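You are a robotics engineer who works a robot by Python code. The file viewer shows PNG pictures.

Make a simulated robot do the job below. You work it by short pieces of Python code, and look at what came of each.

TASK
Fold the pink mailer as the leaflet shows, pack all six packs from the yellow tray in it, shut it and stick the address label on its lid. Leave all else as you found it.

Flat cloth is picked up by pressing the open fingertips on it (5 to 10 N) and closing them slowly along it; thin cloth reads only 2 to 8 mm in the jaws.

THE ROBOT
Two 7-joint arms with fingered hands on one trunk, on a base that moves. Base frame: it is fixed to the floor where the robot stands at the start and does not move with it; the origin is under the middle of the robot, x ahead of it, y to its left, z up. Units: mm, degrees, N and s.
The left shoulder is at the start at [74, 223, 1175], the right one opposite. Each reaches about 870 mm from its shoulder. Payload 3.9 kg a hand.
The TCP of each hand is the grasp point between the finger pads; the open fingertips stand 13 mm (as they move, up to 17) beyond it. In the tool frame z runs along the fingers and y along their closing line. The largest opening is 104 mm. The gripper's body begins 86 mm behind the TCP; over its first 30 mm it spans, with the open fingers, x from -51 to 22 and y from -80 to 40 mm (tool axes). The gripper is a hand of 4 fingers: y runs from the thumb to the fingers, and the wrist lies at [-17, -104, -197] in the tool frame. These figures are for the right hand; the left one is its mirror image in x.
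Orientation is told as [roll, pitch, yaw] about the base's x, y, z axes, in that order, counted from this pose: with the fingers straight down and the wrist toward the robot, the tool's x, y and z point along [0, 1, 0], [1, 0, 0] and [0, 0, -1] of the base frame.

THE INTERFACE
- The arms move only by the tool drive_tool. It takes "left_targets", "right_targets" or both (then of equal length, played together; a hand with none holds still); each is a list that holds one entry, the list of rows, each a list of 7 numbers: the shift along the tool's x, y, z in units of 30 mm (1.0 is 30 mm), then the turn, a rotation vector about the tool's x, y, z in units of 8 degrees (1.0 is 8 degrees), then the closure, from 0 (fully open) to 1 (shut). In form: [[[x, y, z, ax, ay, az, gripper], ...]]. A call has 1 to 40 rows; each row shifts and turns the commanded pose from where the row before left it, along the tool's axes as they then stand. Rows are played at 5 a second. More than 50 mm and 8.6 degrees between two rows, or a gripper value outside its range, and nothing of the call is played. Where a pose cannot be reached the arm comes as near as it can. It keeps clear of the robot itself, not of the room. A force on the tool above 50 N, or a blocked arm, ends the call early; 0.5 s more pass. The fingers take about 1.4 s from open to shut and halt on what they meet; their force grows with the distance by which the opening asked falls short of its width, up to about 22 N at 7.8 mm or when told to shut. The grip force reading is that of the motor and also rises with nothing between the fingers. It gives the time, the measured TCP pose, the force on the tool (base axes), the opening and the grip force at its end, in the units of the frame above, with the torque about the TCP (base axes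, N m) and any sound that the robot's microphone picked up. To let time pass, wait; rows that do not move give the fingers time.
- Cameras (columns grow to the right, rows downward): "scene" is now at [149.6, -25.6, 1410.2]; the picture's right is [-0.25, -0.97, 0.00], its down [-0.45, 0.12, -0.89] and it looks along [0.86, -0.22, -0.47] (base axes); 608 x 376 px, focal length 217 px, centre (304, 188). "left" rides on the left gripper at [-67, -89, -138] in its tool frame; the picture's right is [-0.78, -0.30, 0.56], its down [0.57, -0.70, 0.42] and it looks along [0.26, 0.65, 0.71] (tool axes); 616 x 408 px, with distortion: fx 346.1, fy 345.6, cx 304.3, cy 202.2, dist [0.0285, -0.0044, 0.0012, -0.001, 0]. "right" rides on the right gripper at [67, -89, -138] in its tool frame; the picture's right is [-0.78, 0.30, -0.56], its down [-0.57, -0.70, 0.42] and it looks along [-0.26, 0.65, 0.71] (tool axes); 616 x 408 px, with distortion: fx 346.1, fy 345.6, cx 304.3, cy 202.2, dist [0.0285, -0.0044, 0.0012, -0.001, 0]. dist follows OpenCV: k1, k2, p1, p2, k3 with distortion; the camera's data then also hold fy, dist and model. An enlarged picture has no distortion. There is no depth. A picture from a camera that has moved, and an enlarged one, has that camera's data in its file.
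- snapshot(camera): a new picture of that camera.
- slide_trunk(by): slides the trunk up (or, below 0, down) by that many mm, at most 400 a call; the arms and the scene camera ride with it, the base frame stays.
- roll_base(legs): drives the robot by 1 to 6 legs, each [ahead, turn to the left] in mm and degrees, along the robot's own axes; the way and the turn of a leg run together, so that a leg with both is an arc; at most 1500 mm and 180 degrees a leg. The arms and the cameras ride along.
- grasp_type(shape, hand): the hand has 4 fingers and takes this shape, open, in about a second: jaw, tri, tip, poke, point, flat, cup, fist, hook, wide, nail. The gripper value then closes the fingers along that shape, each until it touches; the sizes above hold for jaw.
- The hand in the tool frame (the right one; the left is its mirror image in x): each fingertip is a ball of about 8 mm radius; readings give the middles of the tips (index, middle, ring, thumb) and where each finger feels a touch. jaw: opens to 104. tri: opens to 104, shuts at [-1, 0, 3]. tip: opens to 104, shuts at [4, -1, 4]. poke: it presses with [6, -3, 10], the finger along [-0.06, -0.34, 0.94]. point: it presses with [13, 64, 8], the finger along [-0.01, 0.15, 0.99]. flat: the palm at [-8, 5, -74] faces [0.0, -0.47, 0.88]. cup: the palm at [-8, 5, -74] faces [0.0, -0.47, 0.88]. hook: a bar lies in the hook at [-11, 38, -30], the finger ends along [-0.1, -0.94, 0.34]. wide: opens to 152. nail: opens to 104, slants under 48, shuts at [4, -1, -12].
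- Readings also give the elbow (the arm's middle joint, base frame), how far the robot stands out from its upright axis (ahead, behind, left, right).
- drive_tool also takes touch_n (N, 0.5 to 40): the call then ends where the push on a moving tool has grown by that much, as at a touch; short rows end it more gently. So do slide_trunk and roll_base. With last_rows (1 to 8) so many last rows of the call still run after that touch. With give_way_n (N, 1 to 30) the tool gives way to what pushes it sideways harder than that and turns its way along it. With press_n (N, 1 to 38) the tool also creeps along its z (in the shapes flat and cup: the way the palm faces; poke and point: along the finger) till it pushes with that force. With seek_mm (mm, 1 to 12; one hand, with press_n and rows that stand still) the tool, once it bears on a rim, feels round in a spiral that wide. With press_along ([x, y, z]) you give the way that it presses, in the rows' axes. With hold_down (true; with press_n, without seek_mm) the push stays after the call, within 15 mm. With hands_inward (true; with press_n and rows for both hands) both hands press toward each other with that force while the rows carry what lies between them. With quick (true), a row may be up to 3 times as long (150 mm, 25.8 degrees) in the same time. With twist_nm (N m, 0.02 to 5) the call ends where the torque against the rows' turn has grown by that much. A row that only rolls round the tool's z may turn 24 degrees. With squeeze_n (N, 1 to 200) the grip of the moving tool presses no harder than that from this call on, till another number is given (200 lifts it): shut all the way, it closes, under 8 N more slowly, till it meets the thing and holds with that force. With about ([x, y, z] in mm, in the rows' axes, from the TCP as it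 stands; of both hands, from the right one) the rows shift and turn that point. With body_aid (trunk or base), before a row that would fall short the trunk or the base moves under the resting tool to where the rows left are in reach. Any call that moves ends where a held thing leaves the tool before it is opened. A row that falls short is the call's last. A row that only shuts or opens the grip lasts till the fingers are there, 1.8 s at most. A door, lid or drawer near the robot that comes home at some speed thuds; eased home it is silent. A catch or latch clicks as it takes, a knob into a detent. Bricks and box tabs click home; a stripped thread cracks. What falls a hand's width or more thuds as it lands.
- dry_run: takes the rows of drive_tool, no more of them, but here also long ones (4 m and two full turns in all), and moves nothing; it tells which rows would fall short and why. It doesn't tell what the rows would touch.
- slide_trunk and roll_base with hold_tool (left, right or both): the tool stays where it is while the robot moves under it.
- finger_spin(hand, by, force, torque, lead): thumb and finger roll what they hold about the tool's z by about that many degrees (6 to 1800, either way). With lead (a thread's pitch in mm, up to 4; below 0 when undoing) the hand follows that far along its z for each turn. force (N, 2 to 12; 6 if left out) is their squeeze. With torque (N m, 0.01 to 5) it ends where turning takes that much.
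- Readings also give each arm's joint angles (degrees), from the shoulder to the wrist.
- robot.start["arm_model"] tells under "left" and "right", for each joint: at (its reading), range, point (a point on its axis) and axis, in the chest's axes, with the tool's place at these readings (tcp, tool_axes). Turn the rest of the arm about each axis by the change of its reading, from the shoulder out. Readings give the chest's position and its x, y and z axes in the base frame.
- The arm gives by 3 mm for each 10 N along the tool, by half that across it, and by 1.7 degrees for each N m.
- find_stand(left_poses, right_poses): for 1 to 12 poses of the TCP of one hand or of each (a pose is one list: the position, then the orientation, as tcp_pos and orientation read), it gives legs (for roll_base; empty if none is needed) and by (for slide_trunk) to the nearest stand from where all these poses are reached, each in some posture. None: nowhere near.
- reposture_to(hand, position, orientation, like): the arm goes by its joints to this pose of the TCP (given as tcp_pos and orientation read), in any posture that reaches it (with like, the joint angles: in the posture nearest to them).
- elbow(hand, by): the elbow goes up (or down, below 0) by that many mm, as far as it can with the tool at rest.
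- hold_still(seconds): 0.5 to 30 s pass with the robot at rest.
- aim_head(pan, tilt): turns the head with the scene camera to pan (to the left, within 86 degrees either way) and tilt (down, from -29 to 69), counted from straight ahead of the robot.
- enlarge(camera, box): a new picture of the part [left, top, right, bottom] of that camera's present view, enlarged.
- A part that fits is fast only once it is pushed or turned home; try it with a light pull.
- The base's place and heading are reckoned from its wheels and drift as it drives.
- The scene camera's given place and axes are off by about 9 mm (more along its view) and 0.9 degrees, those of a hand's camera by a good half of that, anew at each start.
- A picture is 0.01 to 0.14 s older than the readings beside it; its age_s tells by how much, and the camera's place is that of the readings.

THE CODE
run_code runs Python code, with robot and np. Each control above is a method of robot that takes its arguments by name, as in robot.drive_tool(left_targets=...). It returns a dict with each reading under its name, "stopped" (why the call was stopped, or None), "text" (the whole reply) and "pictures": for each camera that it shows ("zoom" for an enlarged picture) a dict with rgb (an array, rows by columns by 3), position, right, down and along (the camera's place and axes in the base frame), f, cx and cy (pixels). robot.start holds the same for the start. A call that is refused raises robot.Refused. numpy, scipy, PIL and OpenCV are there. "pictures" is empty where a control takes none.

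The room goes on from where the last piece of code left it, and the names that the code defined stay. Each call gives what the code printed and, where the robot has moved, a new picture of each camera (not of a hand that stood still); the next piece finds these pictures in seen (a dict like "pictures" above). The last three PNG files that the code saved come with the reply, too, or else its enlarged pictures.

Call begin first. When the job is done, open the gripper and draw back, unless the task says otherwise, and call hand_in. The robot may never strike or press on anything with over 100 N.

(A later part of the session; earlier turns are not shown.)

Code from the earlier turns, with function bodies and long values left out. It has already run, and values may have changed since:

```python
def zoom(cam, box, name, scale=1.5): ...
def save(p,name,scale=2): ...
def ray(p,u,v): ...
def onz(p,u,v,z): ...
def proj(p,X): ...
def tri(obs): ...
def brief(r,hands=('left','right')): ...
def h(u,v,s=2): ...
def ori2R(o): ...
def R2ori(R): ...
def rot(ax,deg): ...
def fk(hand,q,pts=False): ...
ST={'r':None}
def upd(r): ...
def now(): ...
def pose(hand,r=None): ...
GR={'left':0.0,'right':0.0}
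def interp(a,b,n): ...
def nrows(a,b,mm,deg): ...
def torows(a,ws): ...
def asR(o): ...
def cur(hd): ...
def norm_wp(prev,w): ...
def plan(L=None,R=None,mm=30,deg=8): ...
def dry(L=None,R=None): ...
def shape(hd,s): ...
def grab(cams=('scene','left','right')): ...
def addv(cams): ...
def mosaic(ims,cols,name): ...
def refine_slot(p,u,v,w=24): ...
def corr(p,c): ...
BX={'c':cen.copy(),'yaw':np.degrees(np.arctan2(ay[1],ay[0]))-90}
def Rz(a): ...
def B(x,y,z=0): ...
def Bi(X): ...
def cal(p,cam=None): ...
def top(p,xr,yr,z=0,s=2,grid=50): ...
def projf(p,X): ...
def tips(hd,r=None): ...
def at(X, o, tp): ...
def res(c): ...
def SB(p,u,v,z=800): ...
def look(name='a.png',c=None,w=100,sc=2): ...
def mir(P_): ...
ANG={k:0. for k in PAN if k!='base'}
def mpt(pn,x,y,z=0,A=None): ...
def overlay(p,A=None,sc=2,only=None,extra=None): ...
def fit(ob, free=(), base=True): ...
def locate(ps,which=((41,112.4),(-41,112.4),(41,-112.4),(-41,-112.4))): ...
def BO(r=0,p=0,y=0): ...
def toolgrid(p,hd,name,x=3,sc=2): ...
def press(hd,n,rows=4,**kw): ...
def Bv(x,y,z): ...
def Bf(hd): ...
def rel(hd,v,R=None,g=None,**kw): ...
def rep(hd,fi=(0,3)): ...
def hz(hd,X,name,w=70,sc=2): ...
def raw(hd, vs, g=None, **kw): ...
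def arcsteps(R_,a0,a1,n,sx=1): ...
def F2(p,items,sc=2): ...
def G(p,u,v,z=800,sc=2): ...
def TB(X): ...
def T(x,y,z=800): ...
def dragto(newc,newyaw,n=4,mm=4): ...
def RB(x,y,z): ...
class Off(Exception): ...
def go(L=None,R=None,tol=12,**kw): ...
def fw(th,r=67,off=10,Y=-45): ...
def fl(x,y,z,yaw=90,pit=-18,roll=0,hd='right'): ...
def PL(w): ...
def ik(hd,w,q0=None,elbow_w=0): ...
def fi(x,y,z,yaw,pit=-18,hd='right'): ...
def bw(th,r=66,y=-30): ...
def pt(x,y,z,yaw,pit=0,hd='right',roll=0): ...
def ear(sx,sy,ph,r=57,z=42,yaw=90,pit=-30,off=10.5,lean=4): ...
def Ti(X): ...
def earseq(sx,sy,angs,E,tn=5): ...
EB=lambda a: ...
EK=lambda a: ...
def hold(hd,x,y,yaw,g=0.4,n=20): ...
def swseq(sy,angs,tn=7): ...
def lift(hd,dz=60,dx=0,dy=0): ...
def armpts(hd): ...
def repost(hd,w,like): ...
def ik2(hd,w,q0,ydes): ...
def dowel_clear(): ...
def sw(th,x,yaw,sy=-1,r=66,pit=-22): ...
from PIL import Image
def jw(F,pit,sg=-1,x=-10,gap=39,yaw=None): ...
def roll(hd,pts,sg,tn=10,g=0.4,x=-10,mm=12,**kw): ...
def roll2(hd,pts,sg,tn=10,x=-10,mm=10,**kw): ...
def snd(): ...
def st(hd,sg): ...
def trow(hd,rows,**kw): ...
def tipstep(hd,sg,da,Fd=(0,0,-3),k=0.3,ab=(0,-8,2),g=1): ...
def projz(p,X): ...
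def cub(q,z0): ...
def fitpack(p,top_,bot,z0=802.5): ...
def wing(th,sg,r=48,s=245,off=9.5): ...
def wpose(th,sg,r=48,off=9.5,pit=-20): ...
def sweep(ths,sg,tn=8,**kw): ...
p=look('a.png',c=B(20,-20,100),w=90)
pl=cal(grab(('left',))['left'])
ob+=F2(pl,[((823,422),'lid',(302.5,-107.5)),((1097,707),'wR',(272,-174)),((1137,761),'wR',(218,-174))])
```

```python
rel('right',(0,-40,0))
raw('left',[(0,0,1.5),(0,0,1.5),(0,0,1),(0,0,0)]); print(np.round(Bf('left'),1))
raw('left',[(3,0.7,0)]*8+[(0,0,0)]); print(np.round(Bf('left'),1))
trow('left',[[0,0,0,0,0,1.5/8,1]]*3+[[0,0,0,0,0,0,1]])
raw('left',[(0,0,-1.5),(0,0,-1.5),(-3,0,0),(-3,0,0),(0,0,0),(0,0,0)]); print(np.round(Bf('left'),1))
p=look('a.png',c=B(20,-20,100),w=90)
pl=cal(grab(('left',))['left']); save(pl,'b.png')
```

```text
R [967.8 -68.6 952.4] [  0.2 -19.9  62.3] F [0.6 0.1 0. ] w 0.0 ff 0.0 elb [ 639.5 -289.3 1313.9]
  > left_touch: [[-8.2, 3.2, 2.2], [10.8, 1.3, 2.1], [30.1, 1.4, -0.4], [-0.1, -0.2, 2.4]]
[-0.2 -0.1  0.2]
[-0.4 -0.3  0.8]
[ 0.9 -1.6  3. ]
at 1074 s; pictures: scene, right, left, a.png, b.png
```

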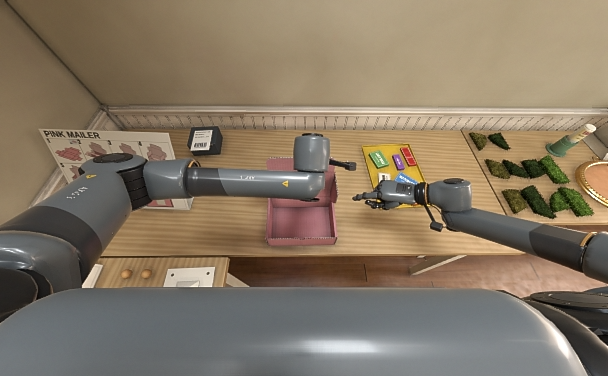

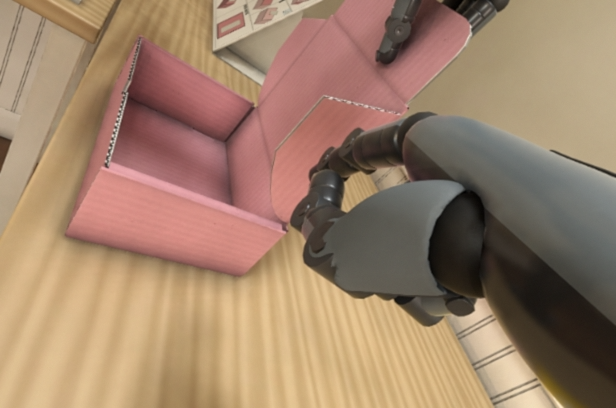

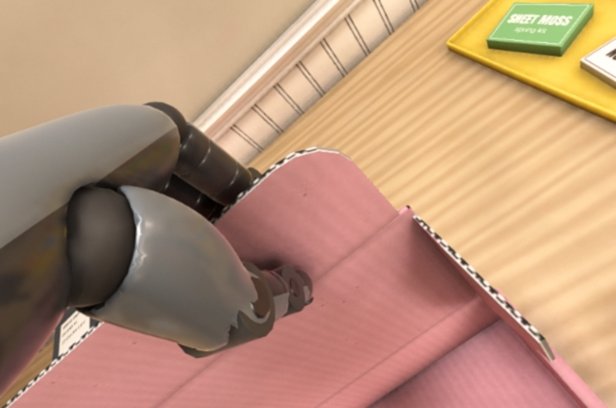

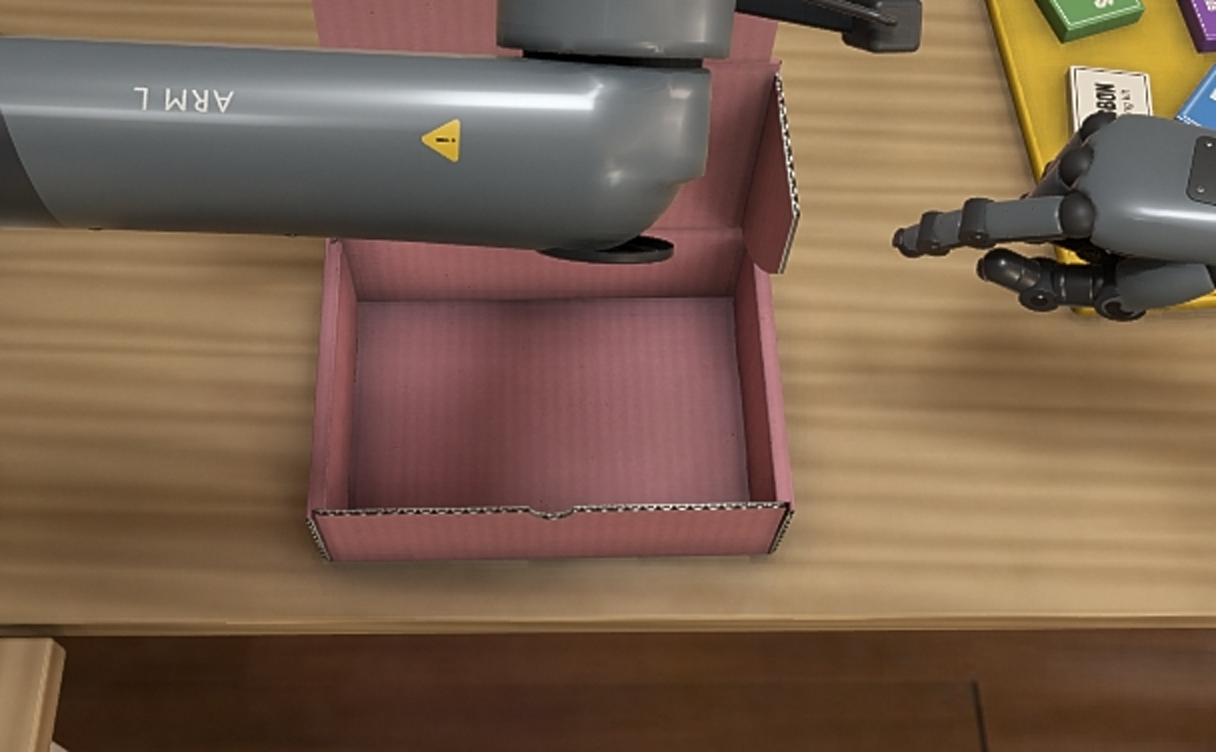

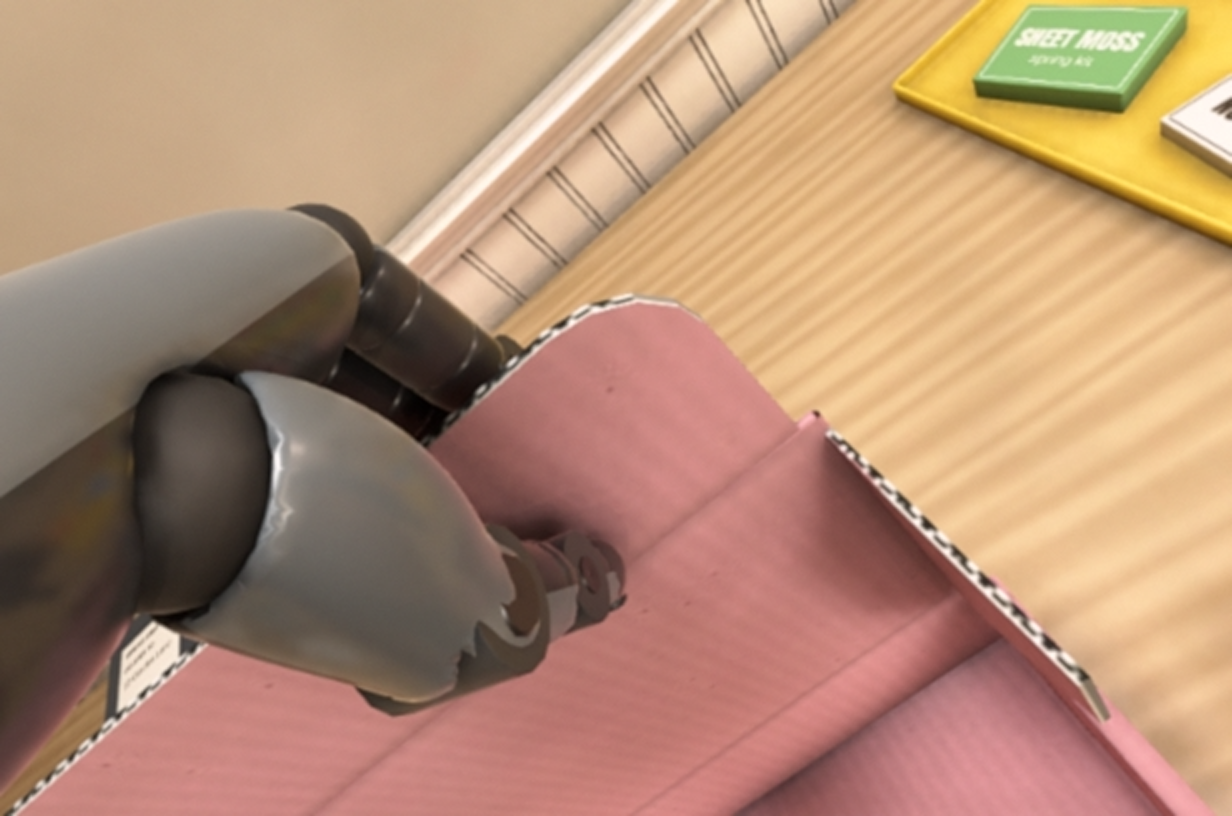

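```python
ob=F2(p,[((314,512),'F',(-152,116)),((786,504),'F',(-152,-116)),((331,561),'base',(-76.5,118)),((772,553),'base',(-76.5,-118)),
((357,302),'base',(75,111)),((734,296),'base',(75,-111)),((779,61),'lid',(302.5,-107.5)),((798,213),'wR',(272,-174)),((781,272),'wR',(218,-174))])
ob+=F2(pl,[((816,413),'lid',(302.5,-107.5)),((1086,682),'wR',(272,-174)),((1107,718),'wR',(218,-174))])
fit(ob,free=['F','K','lid','wR'])
print(BX,Ti(BX['c']),Bi(pose('left')[0]),mpt('lid',302.5,-45))
Image.fromarray(overlay(p)).save('o.png')
```

```text
fit: shift [39.4  8.3 -3.4] {'F': 91.0, 'K': 85.1, 'lid': 3.6, 'wR': 85.4} res [ 0.4  0.2  0.3 -0.2 -0.6 -0.5 -0.7 -0.8  0.1  0.8  0.1  0.9  0.1 -0.7 -0.7  1.6 -0.3  0.4 -0.5 -0.7  0.6 -0.4 -0.2  0.2]
{'c': array([977.8, 161.3, 802. ]), 'yaw': np.float64(-5.1189646860379225)} [107.4  27.2   2. ] [ 87.9 -43.9 241.5] [ 86.3 -45.  225.7]
at 1074 s; pictures: o.png
```

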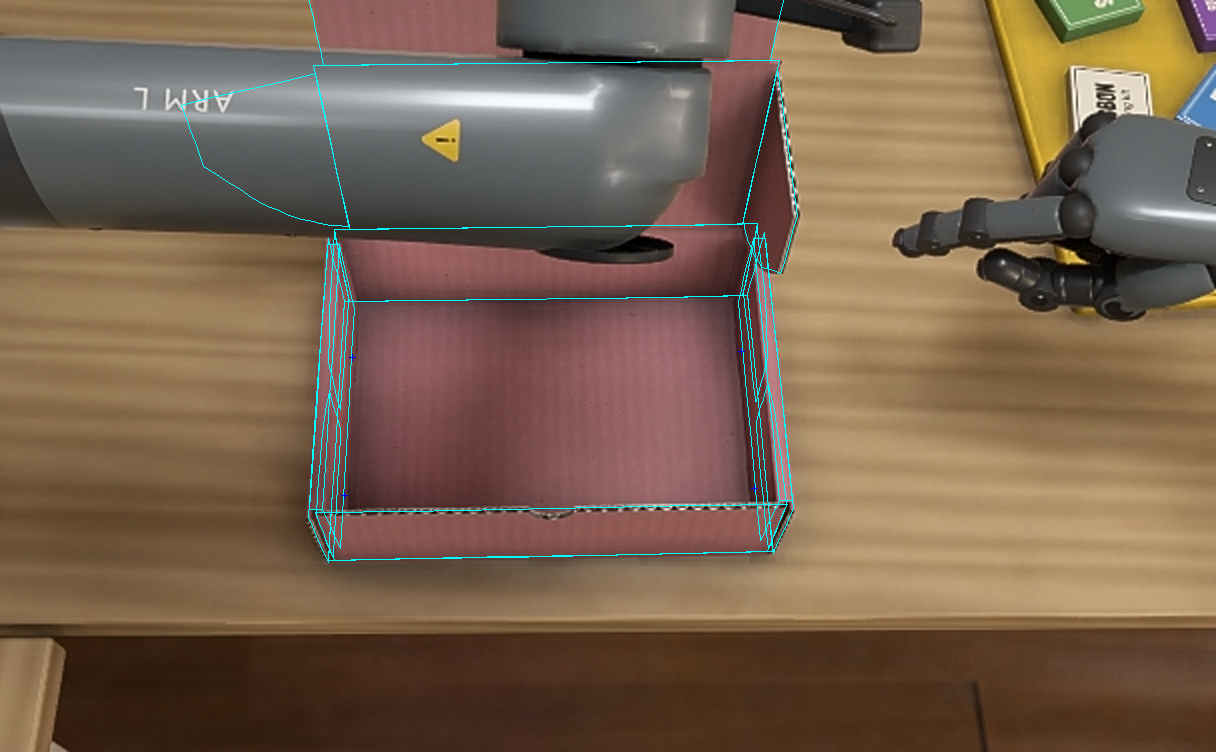

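```python
raw('left',[(-3,0,0),(-3,0,0),(-2,0,-0.5),(0,0,0),(0,0,0)]); print(np.round(Bf('left'),1),Bi(pose('left')[0]))
ANG['lid']+=2.7
go(R=[(*wpose(72,-1),0)])
sweep([90,105,120,131],-1)
z1=hz('left',B(55,-100,190),'a.png',w=150)
sweep([115,98,80],-1)
z2=hz('left',B(55,-100,190),'b.png',w=150)
```

```text
[-0.5  0.8  4.1] [ 79.3 -44.9 240.1]
R [991.5 -31.7 946.1] [  0.  -19.8  65.6] F [-0.3  0.2 -0.3] w 0.0 ff 0.1 elb [ 674.7 -279.4 1296.7]
  > left_touch: [[-7.6, 2.5, 2.3], [10.5, 1.8, 3.2], [28.9, 0.0, -0.2], [-0.6, -0.1, 1.9]]
90 [  31.7 -117.5  166.1] F [ 0.4 -1.8  0.2] Fo [0.8 0.9 4.9] None None [-13.9, 21.5, 56.6]
105 [  30.4 -106.3  166. ] F [-0.1 -1.3  0.1] Fo [1.1 0.9 3.6] [[17.0, 67.7, 6.1], None, None, None] None [-12.3, 12.5, 56.1]
120 [ 33.4 -92.2 168. ] F [-1.5 -1.  -0.1] Fo [0.8 1.  3.3] [[18.4, 68.6, 6.0], None, None, None] None [-12.7, 3.5, 55.3]
131 [ 37.4 -83.1 165.8] F [-1.1 -1.9 -0.2] Fo [0.8 1.1 3.6] [[9.0, 68.6, 6.0], None, None, None] None [-13.4, -2.8, 55.8]
115 [ 33.1 -96.8 165.3] F [-0.5 -0.7  0.1] Fo [2.4 0.8 3.9] [[18.7, 69.7, 6.3], None, None, None] None [-11.7, 6.8, 55.5]
98 [  32.7 -109.8  170.5] F [ 0.5 -0.8  0.3] Fo [1.  1.9 4. ] None None [-11.8, 16.1, 55.8]
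80 [  33.4 -127.5  168.4] F [-0.2 -0.   0.1] Fo [1.  0.5 2.4] None None [-14.2, 27.7, 56.7]
at 1085 s; pictures: scene, right, left, a.png, b.png
```

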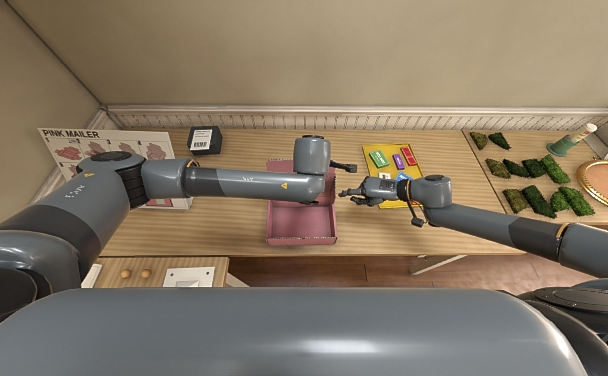

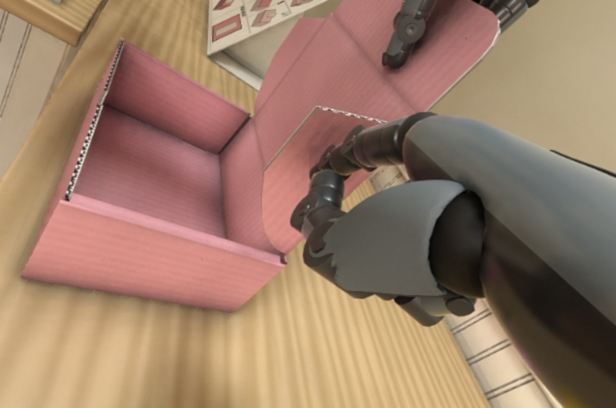

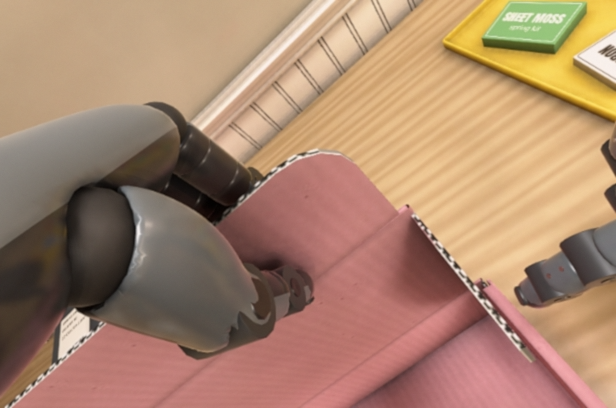

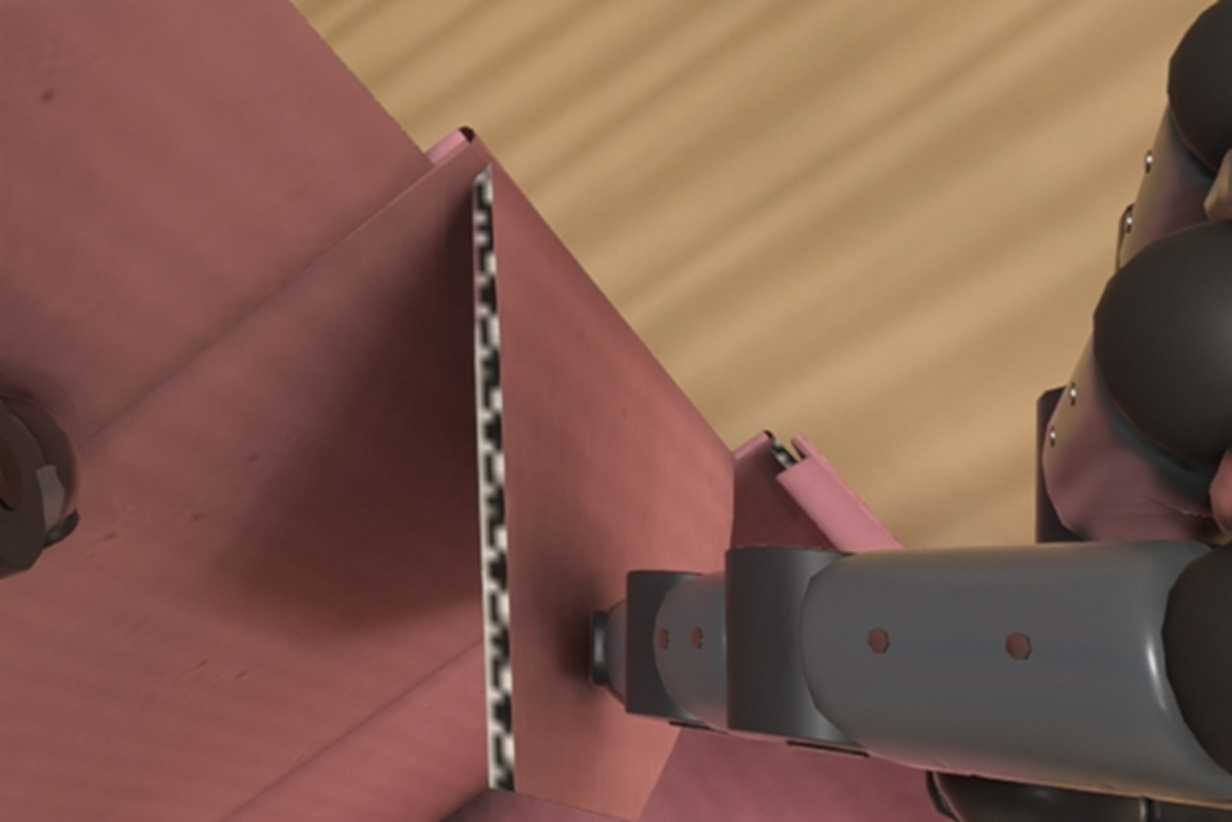

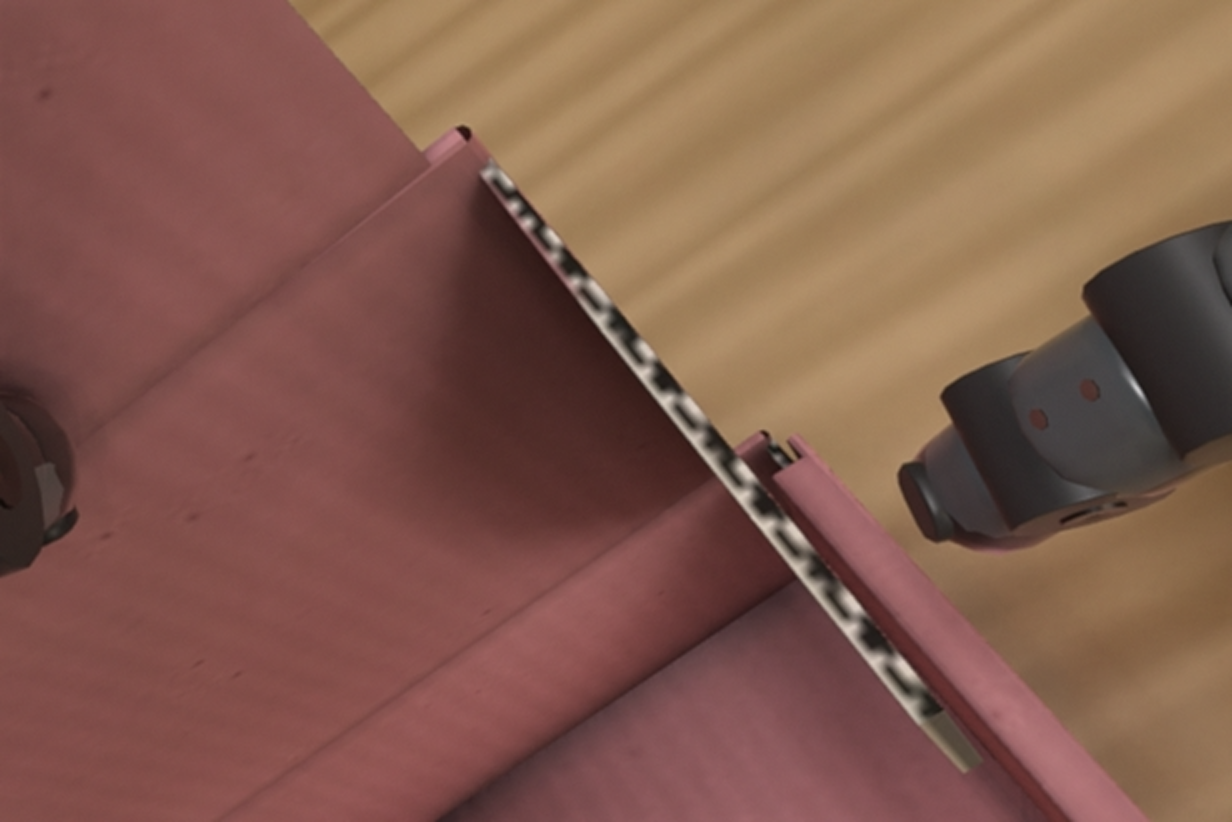

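```python
a=Bi(G(z2,490,170,802+219.5)); b=Bi(G(z2,934,716,802+195.5)); c=Bi(G(z2,777,476,802+78)); d=Bi(G(z2,1075,822,802+78))
print(a,b,c,d, np.degrees(np.arctan2(b[1]-a[1],a[0]-b[0])), np.degrees(np.arctan2(d[1]-c[1],c[0]-d[0])))
rel('right',(-20,-70,20))
raw('left',[(0,0,1.2),(0,0,0)])
trow('left',[[0,0,0,0,0,0,g] for g in (0.9,0.7,0.5,0.3,0.3)]); GR['left']=0.3
go(L=[(B(82,-45,250),BO(0,0,0),0.3),(B(84,60,250),BO(0,0,0),0.3)],touch_n=3)
go(L=[(B(84,230,255),BO(0,0,0),0.3),(B(30,270,220),BO(0,-10,-40),0.3)])
p=look('a.png',c=B(20,0,100),w=100)
```

```text
[  75.1 -106.5  219.5] [  12.  -104.7  195.5] [  72.1 -111.7   78. ] [   7.6 -110.9   78. ] 1.6372361010016696 0.7034628284033095
R [957.6 -95.3 967.5] [ -0.3 -20.2  62.5] F [-0.3  0.3  0. ] w 96.1 ff 0.1 elb [ 630.  -295.5 1333.8]
  > left_touch: [[-7.9, 2.7, 2.7], [11.1, 1.6, 3.5], [29.0, -0.2, -0.3], [-0.2, -0.9, 1.7]]
L [1066.2  214.8 1052.1] [-0.2  0.1 -5.1] F [ 0.1 -0.1  0. ] w 72.2 ff 0.0 elb [ 888.7  582.9 1265. ]
L [1031.3  427.4 1023.6] [  0.3  -9.9 -45. ] F [ 0.4  0.2 -0.7] w 72.2 ff 0.0 elb [ 724.2  716.3 1393.4]
at 1097 s; pictures: scene, right, left, a.png
```

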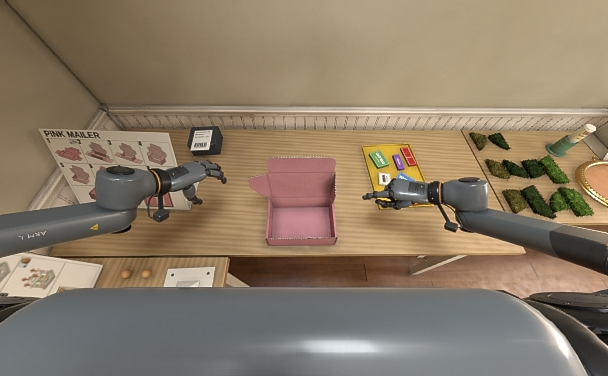

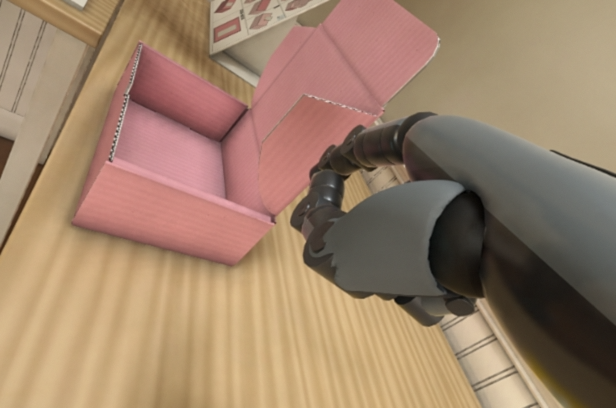

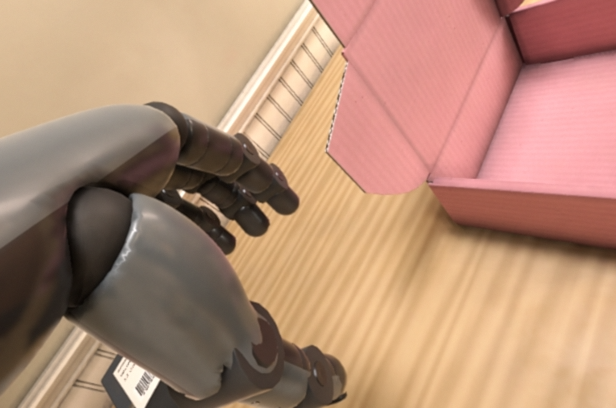

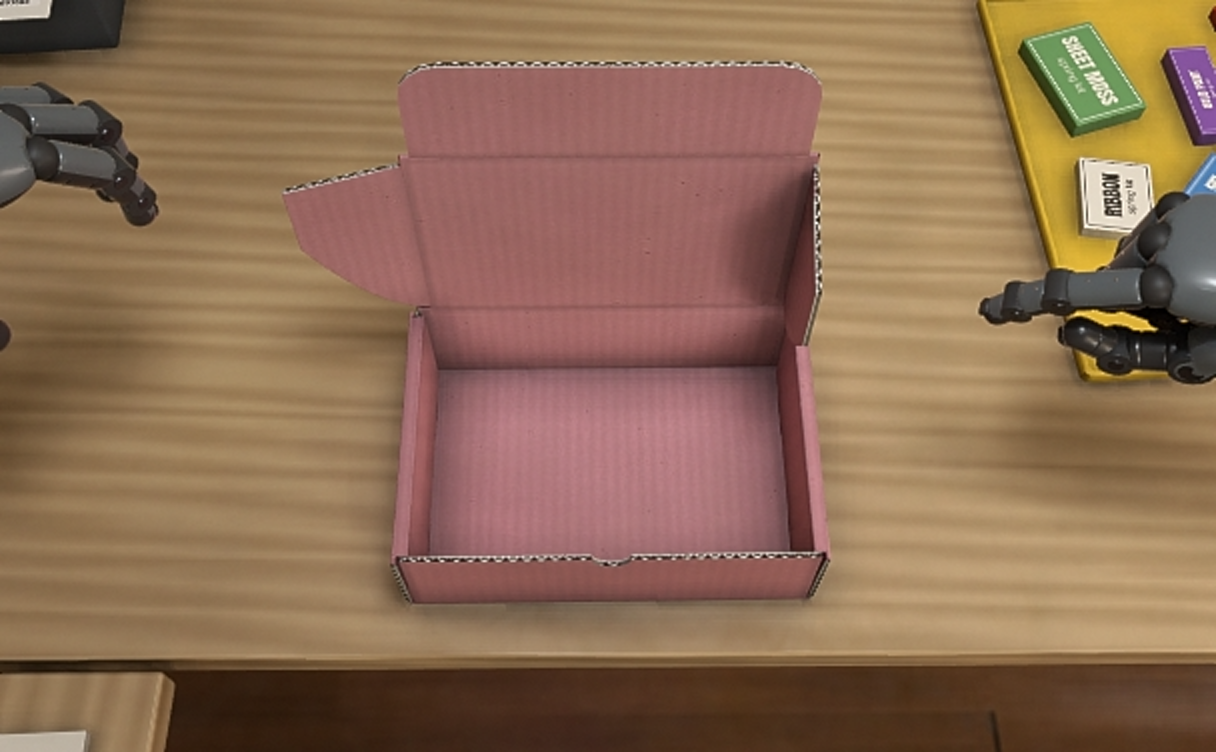

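```python
ANG['wR']=91
ob=F2(p,[((398,559),'F',(-152,116)),((823,554),'F',(-152,-116)),((413,602),'base',(-76.5,118)),((808,598),'base',(-76.5,-118)),
((438,369),'base',(75,111)),((777,366),'base',(75,-111)),((419,308),'K',(152.5,116)),((818,155),'lid',(302.5,-107.5)),((400,156),'lid',(302.5,107.5)),((284,192),'wL',(272,174))])
fit(ob,free=['F','K','lid','wL'])
print(BX,Ti(BX['c']),mpt('lid',302.5,45))
xl=mpt('tuck',318,45)[0]
shape('right','jaw'); GR['right']=0
shape('left','point'); GR['left']=0
RP=[(B(20,-230,245),BO(0,0,20),0.3),(B(xl,-215,250),BO(0,0,0),0.3),(B(xl,-100,250),BO(0,0,0),0.3),(B(xl,45,250),BO(0,0,0),0.3),(B(xl,45,240),BO(0,0,0),0.3)]
LP=[(*pt(105,215,175,-100,-20,'left'),0),(*wpose(-10,1),0)]
dry(R=RP); dry(L=LP+[(*wpose(t,1),0) for t in (15,45,70,90,110,130)])
for t in (-10,45): print(ik('left',wpose(t,1)))
print(ik('left',LP[0][:2]))
```

```text
fit: shift [-0.1 -0.3 -0.5] {'F': 90.7, 'K': 87.6, 'lid': 0.1, 'wL': -0.2} res [ 0.3 -0.2  0.2  0.2 -0.5 -0.6  0.4 -0.7  0.4  0.6  0.6  1.  -0.7 -0.1  0.9 -0.2 -0.1  0.  -1.5 -0.2]
{'c': array([977.7, 161. , 802. ]), 'yaw': np.float64(-5.6472619113364795)} [107.4  26.8   2. ] [ 85.6  45.  225.8]
every row is in reach
right fingertips at the last pose, as now bent (base frame): [[1129.0, 203.0, 1037.0], [1127.0, 180.0, 1036.0], [1125.0, 156.0, 1040.0], [1009.0, 203.0, 1040.0]]
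every row is in reach
left fingertips at the last pose, as now bent (base frame): [[1027.0, 239.0, 974.0], [993.0, 323.0, 999.0], [1006.0, 337.0, 1000.0], [995.0, 265.0, 986.0]]
(array([ 48.2,  48.9, -83.1,  47.7, -24.6,  71.9,  55. ]), np.float64(0.011370291232871345), array([ 282.3,  393.1, -119.8]), array([ 581.2,  359.8, -289.8]))
(array([ 31.1,  67.7, -72.5,  82.6, -23.7,  44.2,  61.9]), np.float64(0.004288217785767566), array([ 194.3,  468.8, -100.5]), array([ 464.7,  363.6, -288. ]))
(array([ 48.5,  49.6, -84.4,  38.4, -22.4,  80.7,  50.4]), np.float64(0.015713919428333646), array([ 281.8,  395.5, -117.4]), array([ 584.3,  421.7, -282.4]))
at 1100 s; pictures: scene, right, left
```

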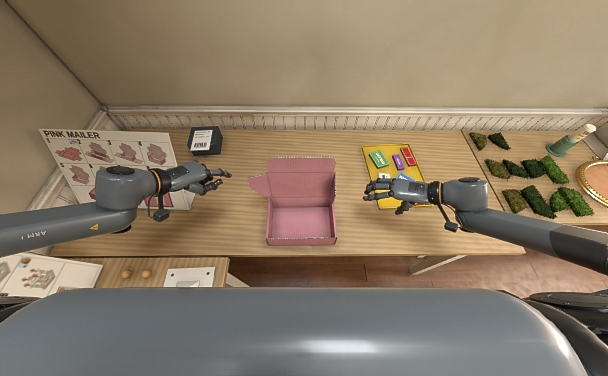

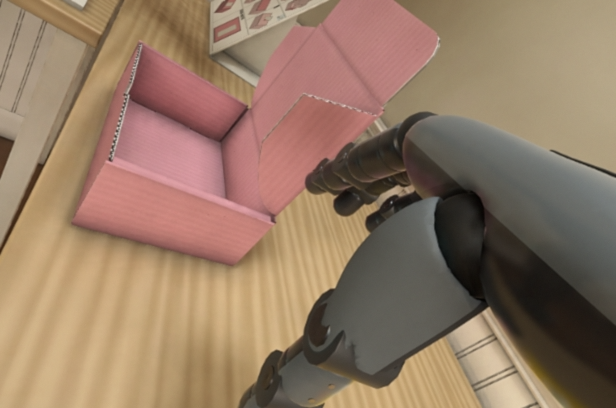

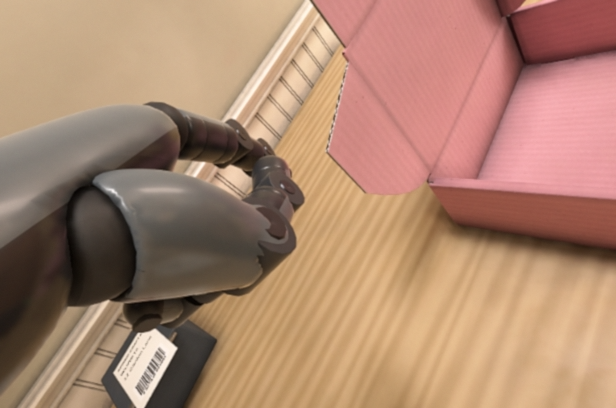

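```python
def wpose(th,sg,r=50,off=9.5,pit=None):
    X=wing(th,sg,r,off=off); yw=np.interp(th,[0,135],[96,45])
    if pit is None: pit=np.interp(th,[0,60],[-6,-20])
    return pt(*X,-sg*yw,pit,'right' if sg<0 else 'left')
LP=[(*pt(60,200,250,-70,-6,'left'),0),(*pt(105,165,235,-96,-6,'left'),0),(*wpose(-10,1),0)]
for w in LP+[(*wpose(t,1),0) for t in (20,45)]: print(ik('left',w[:2])[3])
dry(L=LP+[(*wpose(t,1),0) for t in (15,45,70,90,110,130)])
go(R=RP[:2]); go(R=RP[2:],touch_n=3)
go(L=LP[:2]); go(L=LP[2:],touch_n=3)
rep('left',(0,3))
p=look('a.png',c=B(50,150,150),w=130)
```

```text
[ 435.5  374.4 -156.8]
[ 566.3  338.4 -171.8]
[ 562.8  328.4 -239.2]
[ 511.4  349.  -254. ]
[ 454.4  356.4 -274.5]
every row is in reach
left fingertips at the last pose, as now bent (base frame): [[1025.0, 237.0, 974.0], [991.0, 322.0, 999.0], [1004.0, 336.0, 1000.0], [994.0, 264.0, 986.0]]
R [1042.3  -61.7 1052.8] [-0.3  0.  -5.8] F [-0.1  0.7 -0.3] w 73.6 ff 0.0 elb [ 701.9 -292.2 1385.2]
R [1069.4  197.7 1039.8] [ 0.1 -0.1 -5.6] F [-0.6  0.4 -0.6] w 73.6 ff 0.1 elb [ 861.  -140.1 1281.5]
L [1125.3  372.7 1029.6] [  -0.2   -5.8 -102. ] F [0.1 0.4 0. ] w 95.9 ff 0.0 elb [ 882.3  630.8 1352.4]
L [1115.4  364.   962.8] [   0.3   -6.4 -101.4] F [-0.4 -0.5 -0.1] w 95.9 ff 0.0 elb [ 882.3  612.8 1310.9]
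  off left [-3.6 -0.4 -0.2] 0.6
l tips [array([ 98.1, 154.6, 168.3]), array([ 96.5, 190.5, 190.1])] F [-0.3 -0.5 -0.1] touch None
at 1119 s; pictures: scene, right, left, a.png
```

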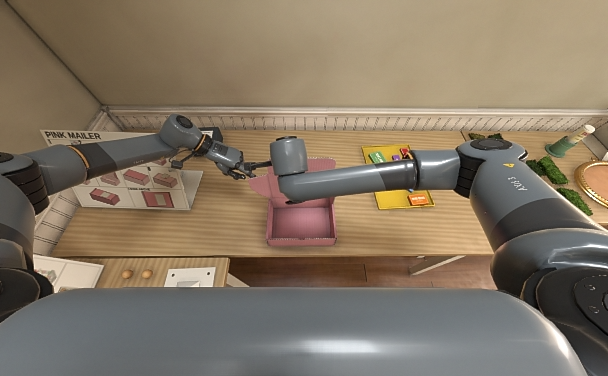

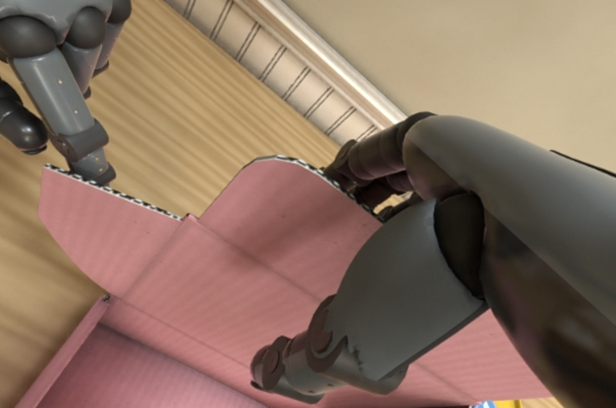

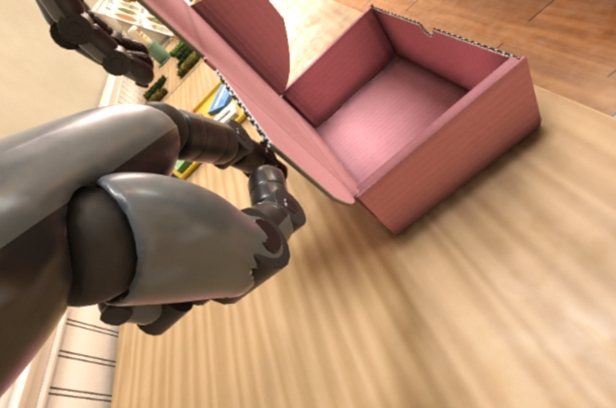

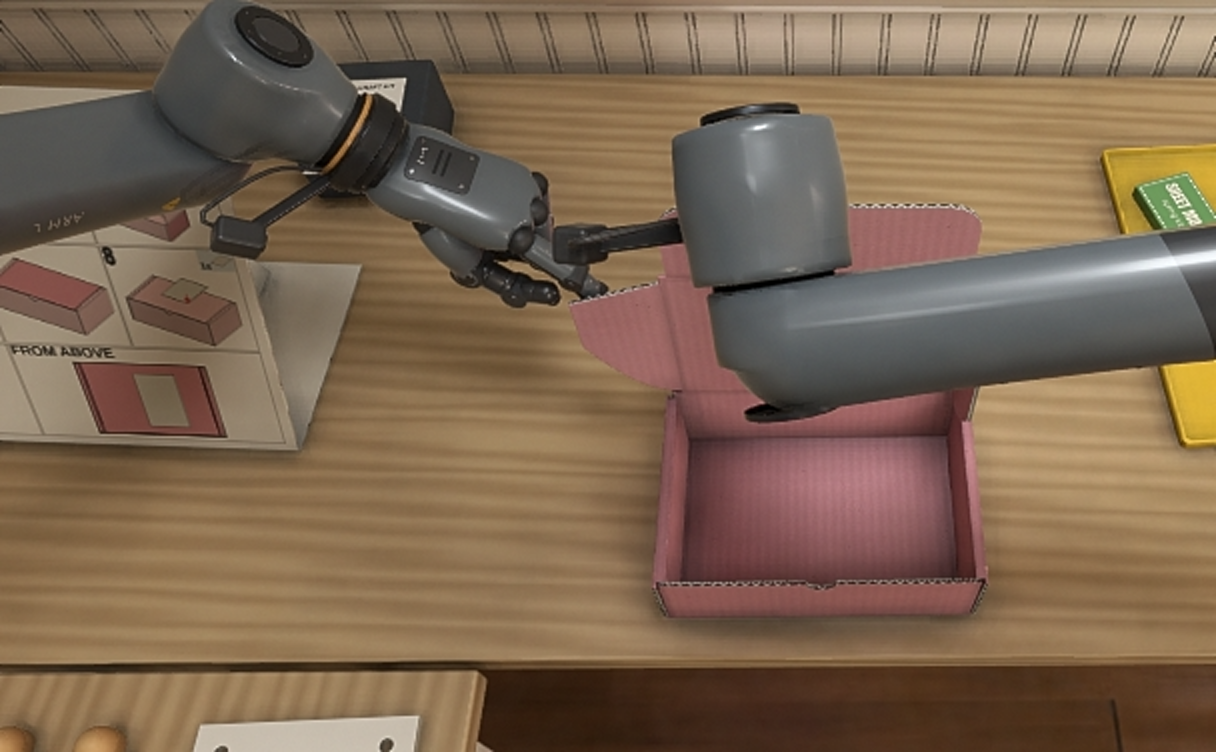

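```python
trow('right',[[0,0,0,0,0,0,g] for g in (0.5,0.7,0.8,0.88,0.95,1,1,1)],squeeze_n=200); GR['right']=1; brief(ST['r'],('right',))
dx=77-Bi(pose('right')[0])[0]; print(dx)
raw('right',[(dx/3,0,-0.5)]*3+[(0,0,0)])
for i in range(4):
    raw('right',[(0,0,-1.0),(0,0,0),(0,0,0)]); print(np.round(Bf('right'),1))
    if Bf('right')[2]>5: break
ANG['lid']+=3.3
sweep([10,25,40,55,70,90,105],1)
p=look('a.png',c=B(20,20,100),w=90)
```

```text
R [1069.2  198.7 1040.3] [ 0.2 -0.1 -5.6] F [ 0.8 -0.2  0.3] w 0.1 ff 22.0 elb [ 860.6 -135.8 1283.7]
  > right_touch: [[8.1, 2.2, 3.0], [-10.7, 0.5, 2.9], [-30.1, 0.8, -0.3], [-0.4, -0.4, 3.4]]
-10.349655533428646
[0.6 0.6 2. ]
[0.9 0.2 4.3]
[0.9 1.4 4.5]
[-0.2  1.   7.9]
10 [ 81.2 158.7 169.4] F [ 1.9 -0.1  0.2] Fo [-0.7 -0.5  7.7] [[-20.9, 60.4, -19.0], None, None, None] None [-35.1, 51.8, 70.6]
25 [ 64.7 157.5 168.8] F [ 2.7  0.4 -0.1] Fo [-0.1 -0.4  7.9] [[-19.0, 67.8, 1.8], None, None, None] None [-30.9, 46.4, 69.1]
40 [ 53.4 154.1 170. ] F [1.6 2.6 0.2] Fo [-0.7 -0.2  8.8] [[-18.0, 68.8, 6.6], None, None, None] None [-26.5, 40.4, 66.0]
55 [ 40.9 142.8 167.2] F [2.2 1.3 0. ] Fo [-0.9  0.1  7.1] [[-18.0, 70.3, 4.7], None, None, None] None [-22.1, 33.5, 62.7]
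70 [ 35.6 135.6 166.3] F [ 0.7  1.6 -0.8] Fo [0.4 1.4 6.6] [[-18.2, 68.6, 5.5], None, None, None] None [-19.1, 26.2, 59.9]
90 [ 26.3 114.6 167.7] F [ 1.2  0.8 -0.1] Fo [0.6 0.4 7. ] [[-18.1, 68.2, 6.5], None, None, None] None [-17.9, 13.9, 59.5]
105 [ 25.4 106.4 167.2] F [ 0.   2.8 -0.6] Fo [0.9 0.3 6.7] [[-17.1, 69.3, 6.3], None, None, None] None [-17.6, 6.3, 58.9]
at 1138 s; pictures: scene, right, left, a.png
```

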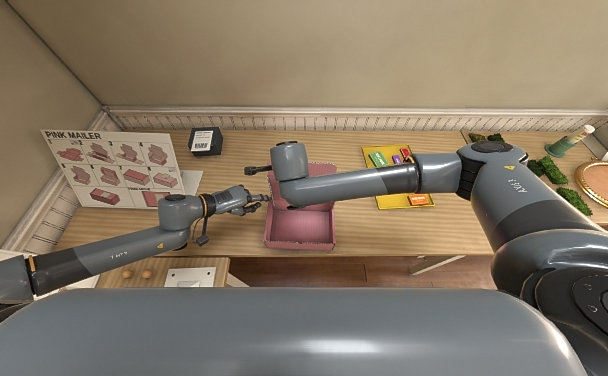

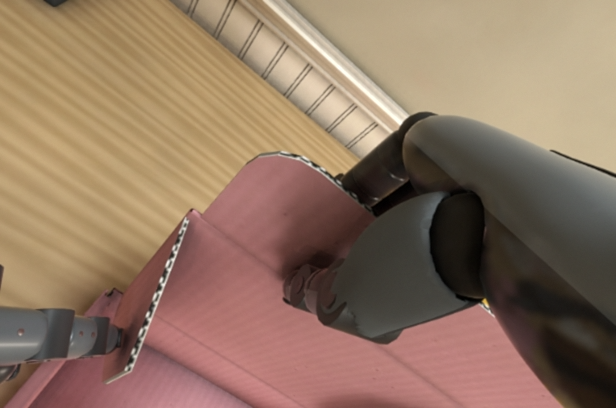

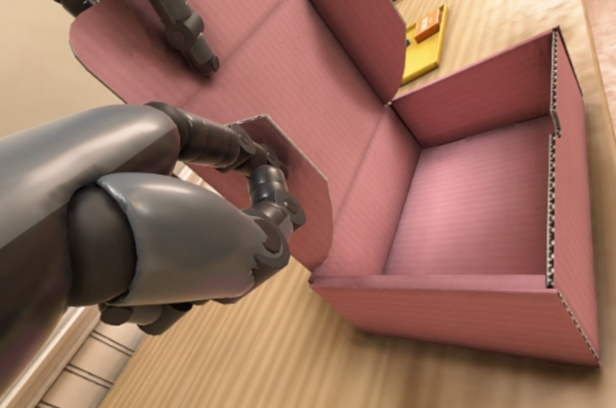

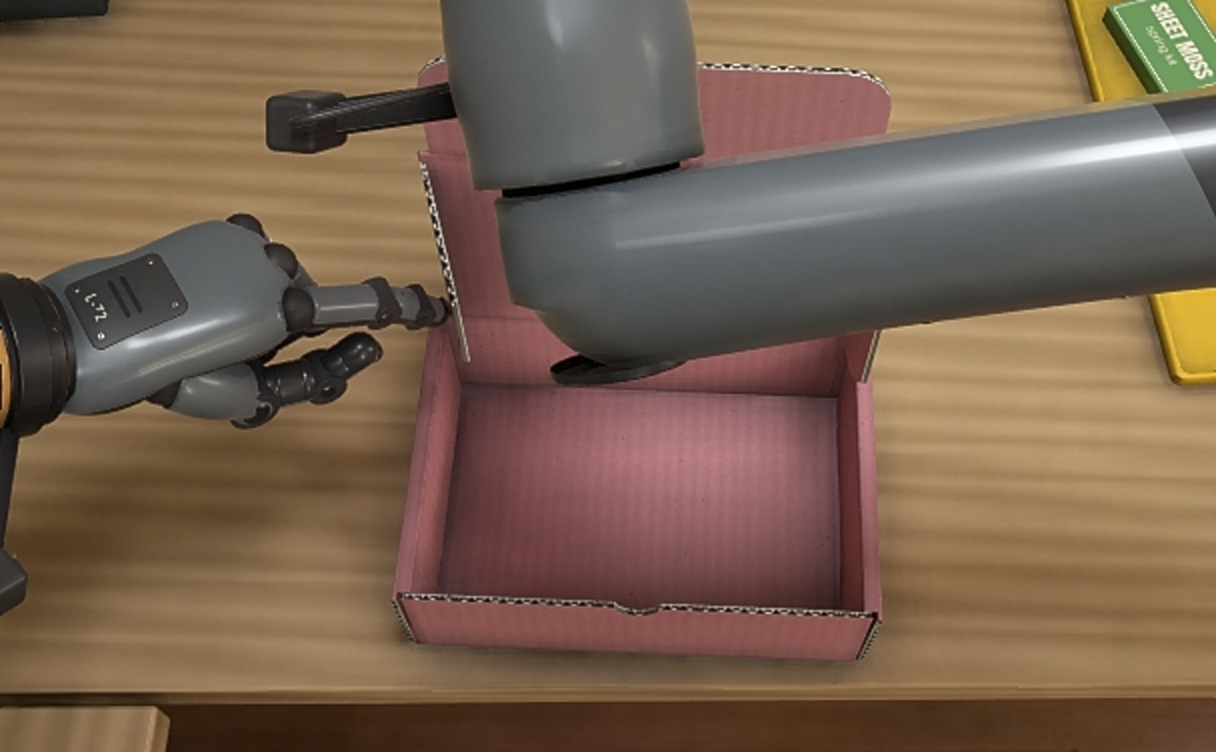

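```python
ANG['wL']=105
ob=F2(p,[((399,595),'F',(-152,116)),((874,615),'F',(-152,-116)),((417,642),'base',(-76.5,118)),((857,660),'base',(-76.5,-118)),
((462,384),'base',(75,111)),((837,398),'base',(75,-111)),((420,151),'lid',(302.5,107.5)),((456,309),'wL',(272,174)),((467,361),'wL',(218,174)),((864,381),'wR',(218,-174))])
fit(ob,free=['F','K','lid','wL'])
print(BX,Ti(BX['c']),mpt('lid',302.5,45),Bi(pose('right')[0]))
sweep([118,129],1)
z1=hz('right',B(55,100,190),'a.png',w=150)
sweep([113,97,80],1)
z2=hz('right',B(55,100,190),'b.png',w=150)
```

```text
fit: shift [-13.    5.7  -3. ] {'F': 90.8, 'K': 82.8, 'lid': 7.7, 'wL': 108.0} res [ 0.5  0.2 -0.1 -0.1 -0.5 -0.5  0.7 -0.4 -0.7  0.1  0.9  0.8 -0.8  0.9 -0.5 -0.7  0.2 -0.7  0.5  0.4]
{'c': array([964.7, 166.7, 802. ]), 'yaw': np.float64(-8.623945493151256)} [93.9 31.2  2. ] [ 84.6  45.  225.4] [ 86.3  45.6 237.5]
118 [ 36.5  92.3 166.9] F [-0.8  2.7 -0.7] Fo [ 0.4 -0.1  6.4] [[-18.1, 69.3, 6.1], None, None, None] None [-18.0, 2.7, 59.1]
129 [ 39.   83.1 169.3] F [-1.1  2.5 -0.6] Fo [ 1.4 -0.4  7.9] [[-15.2, 68.9, 6.1], None, None, None] None [-18.9, -3.2, 59.4]
113 [ 36.6  96.2 166.8] F [-0.7  1.  -0.5] Fo [0.7 1.3 6.7] [[-17.7, 70.2, 4.7], None, None, None] None [-17.7, 4.9, 58.3]
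97 [ 34.3 108.  165.2] F [ 0.4 -0.  -0.9] Fo [0.1 0.5 5. ] [[-18.2, 68.7, 6.5], None, None, None] None [-17.3, 14.0, 59.1]
  off left [-1.6  2.8  1.4] 0.4
80 [ 36.2 128.8 169.8] F [0.7 0.2 0.6] Fo [0.5 1.3 6.4] None None [-17.9, 23.4, 59.1]
at 1143 s; pictures: scene, left, a.png, b.png
```

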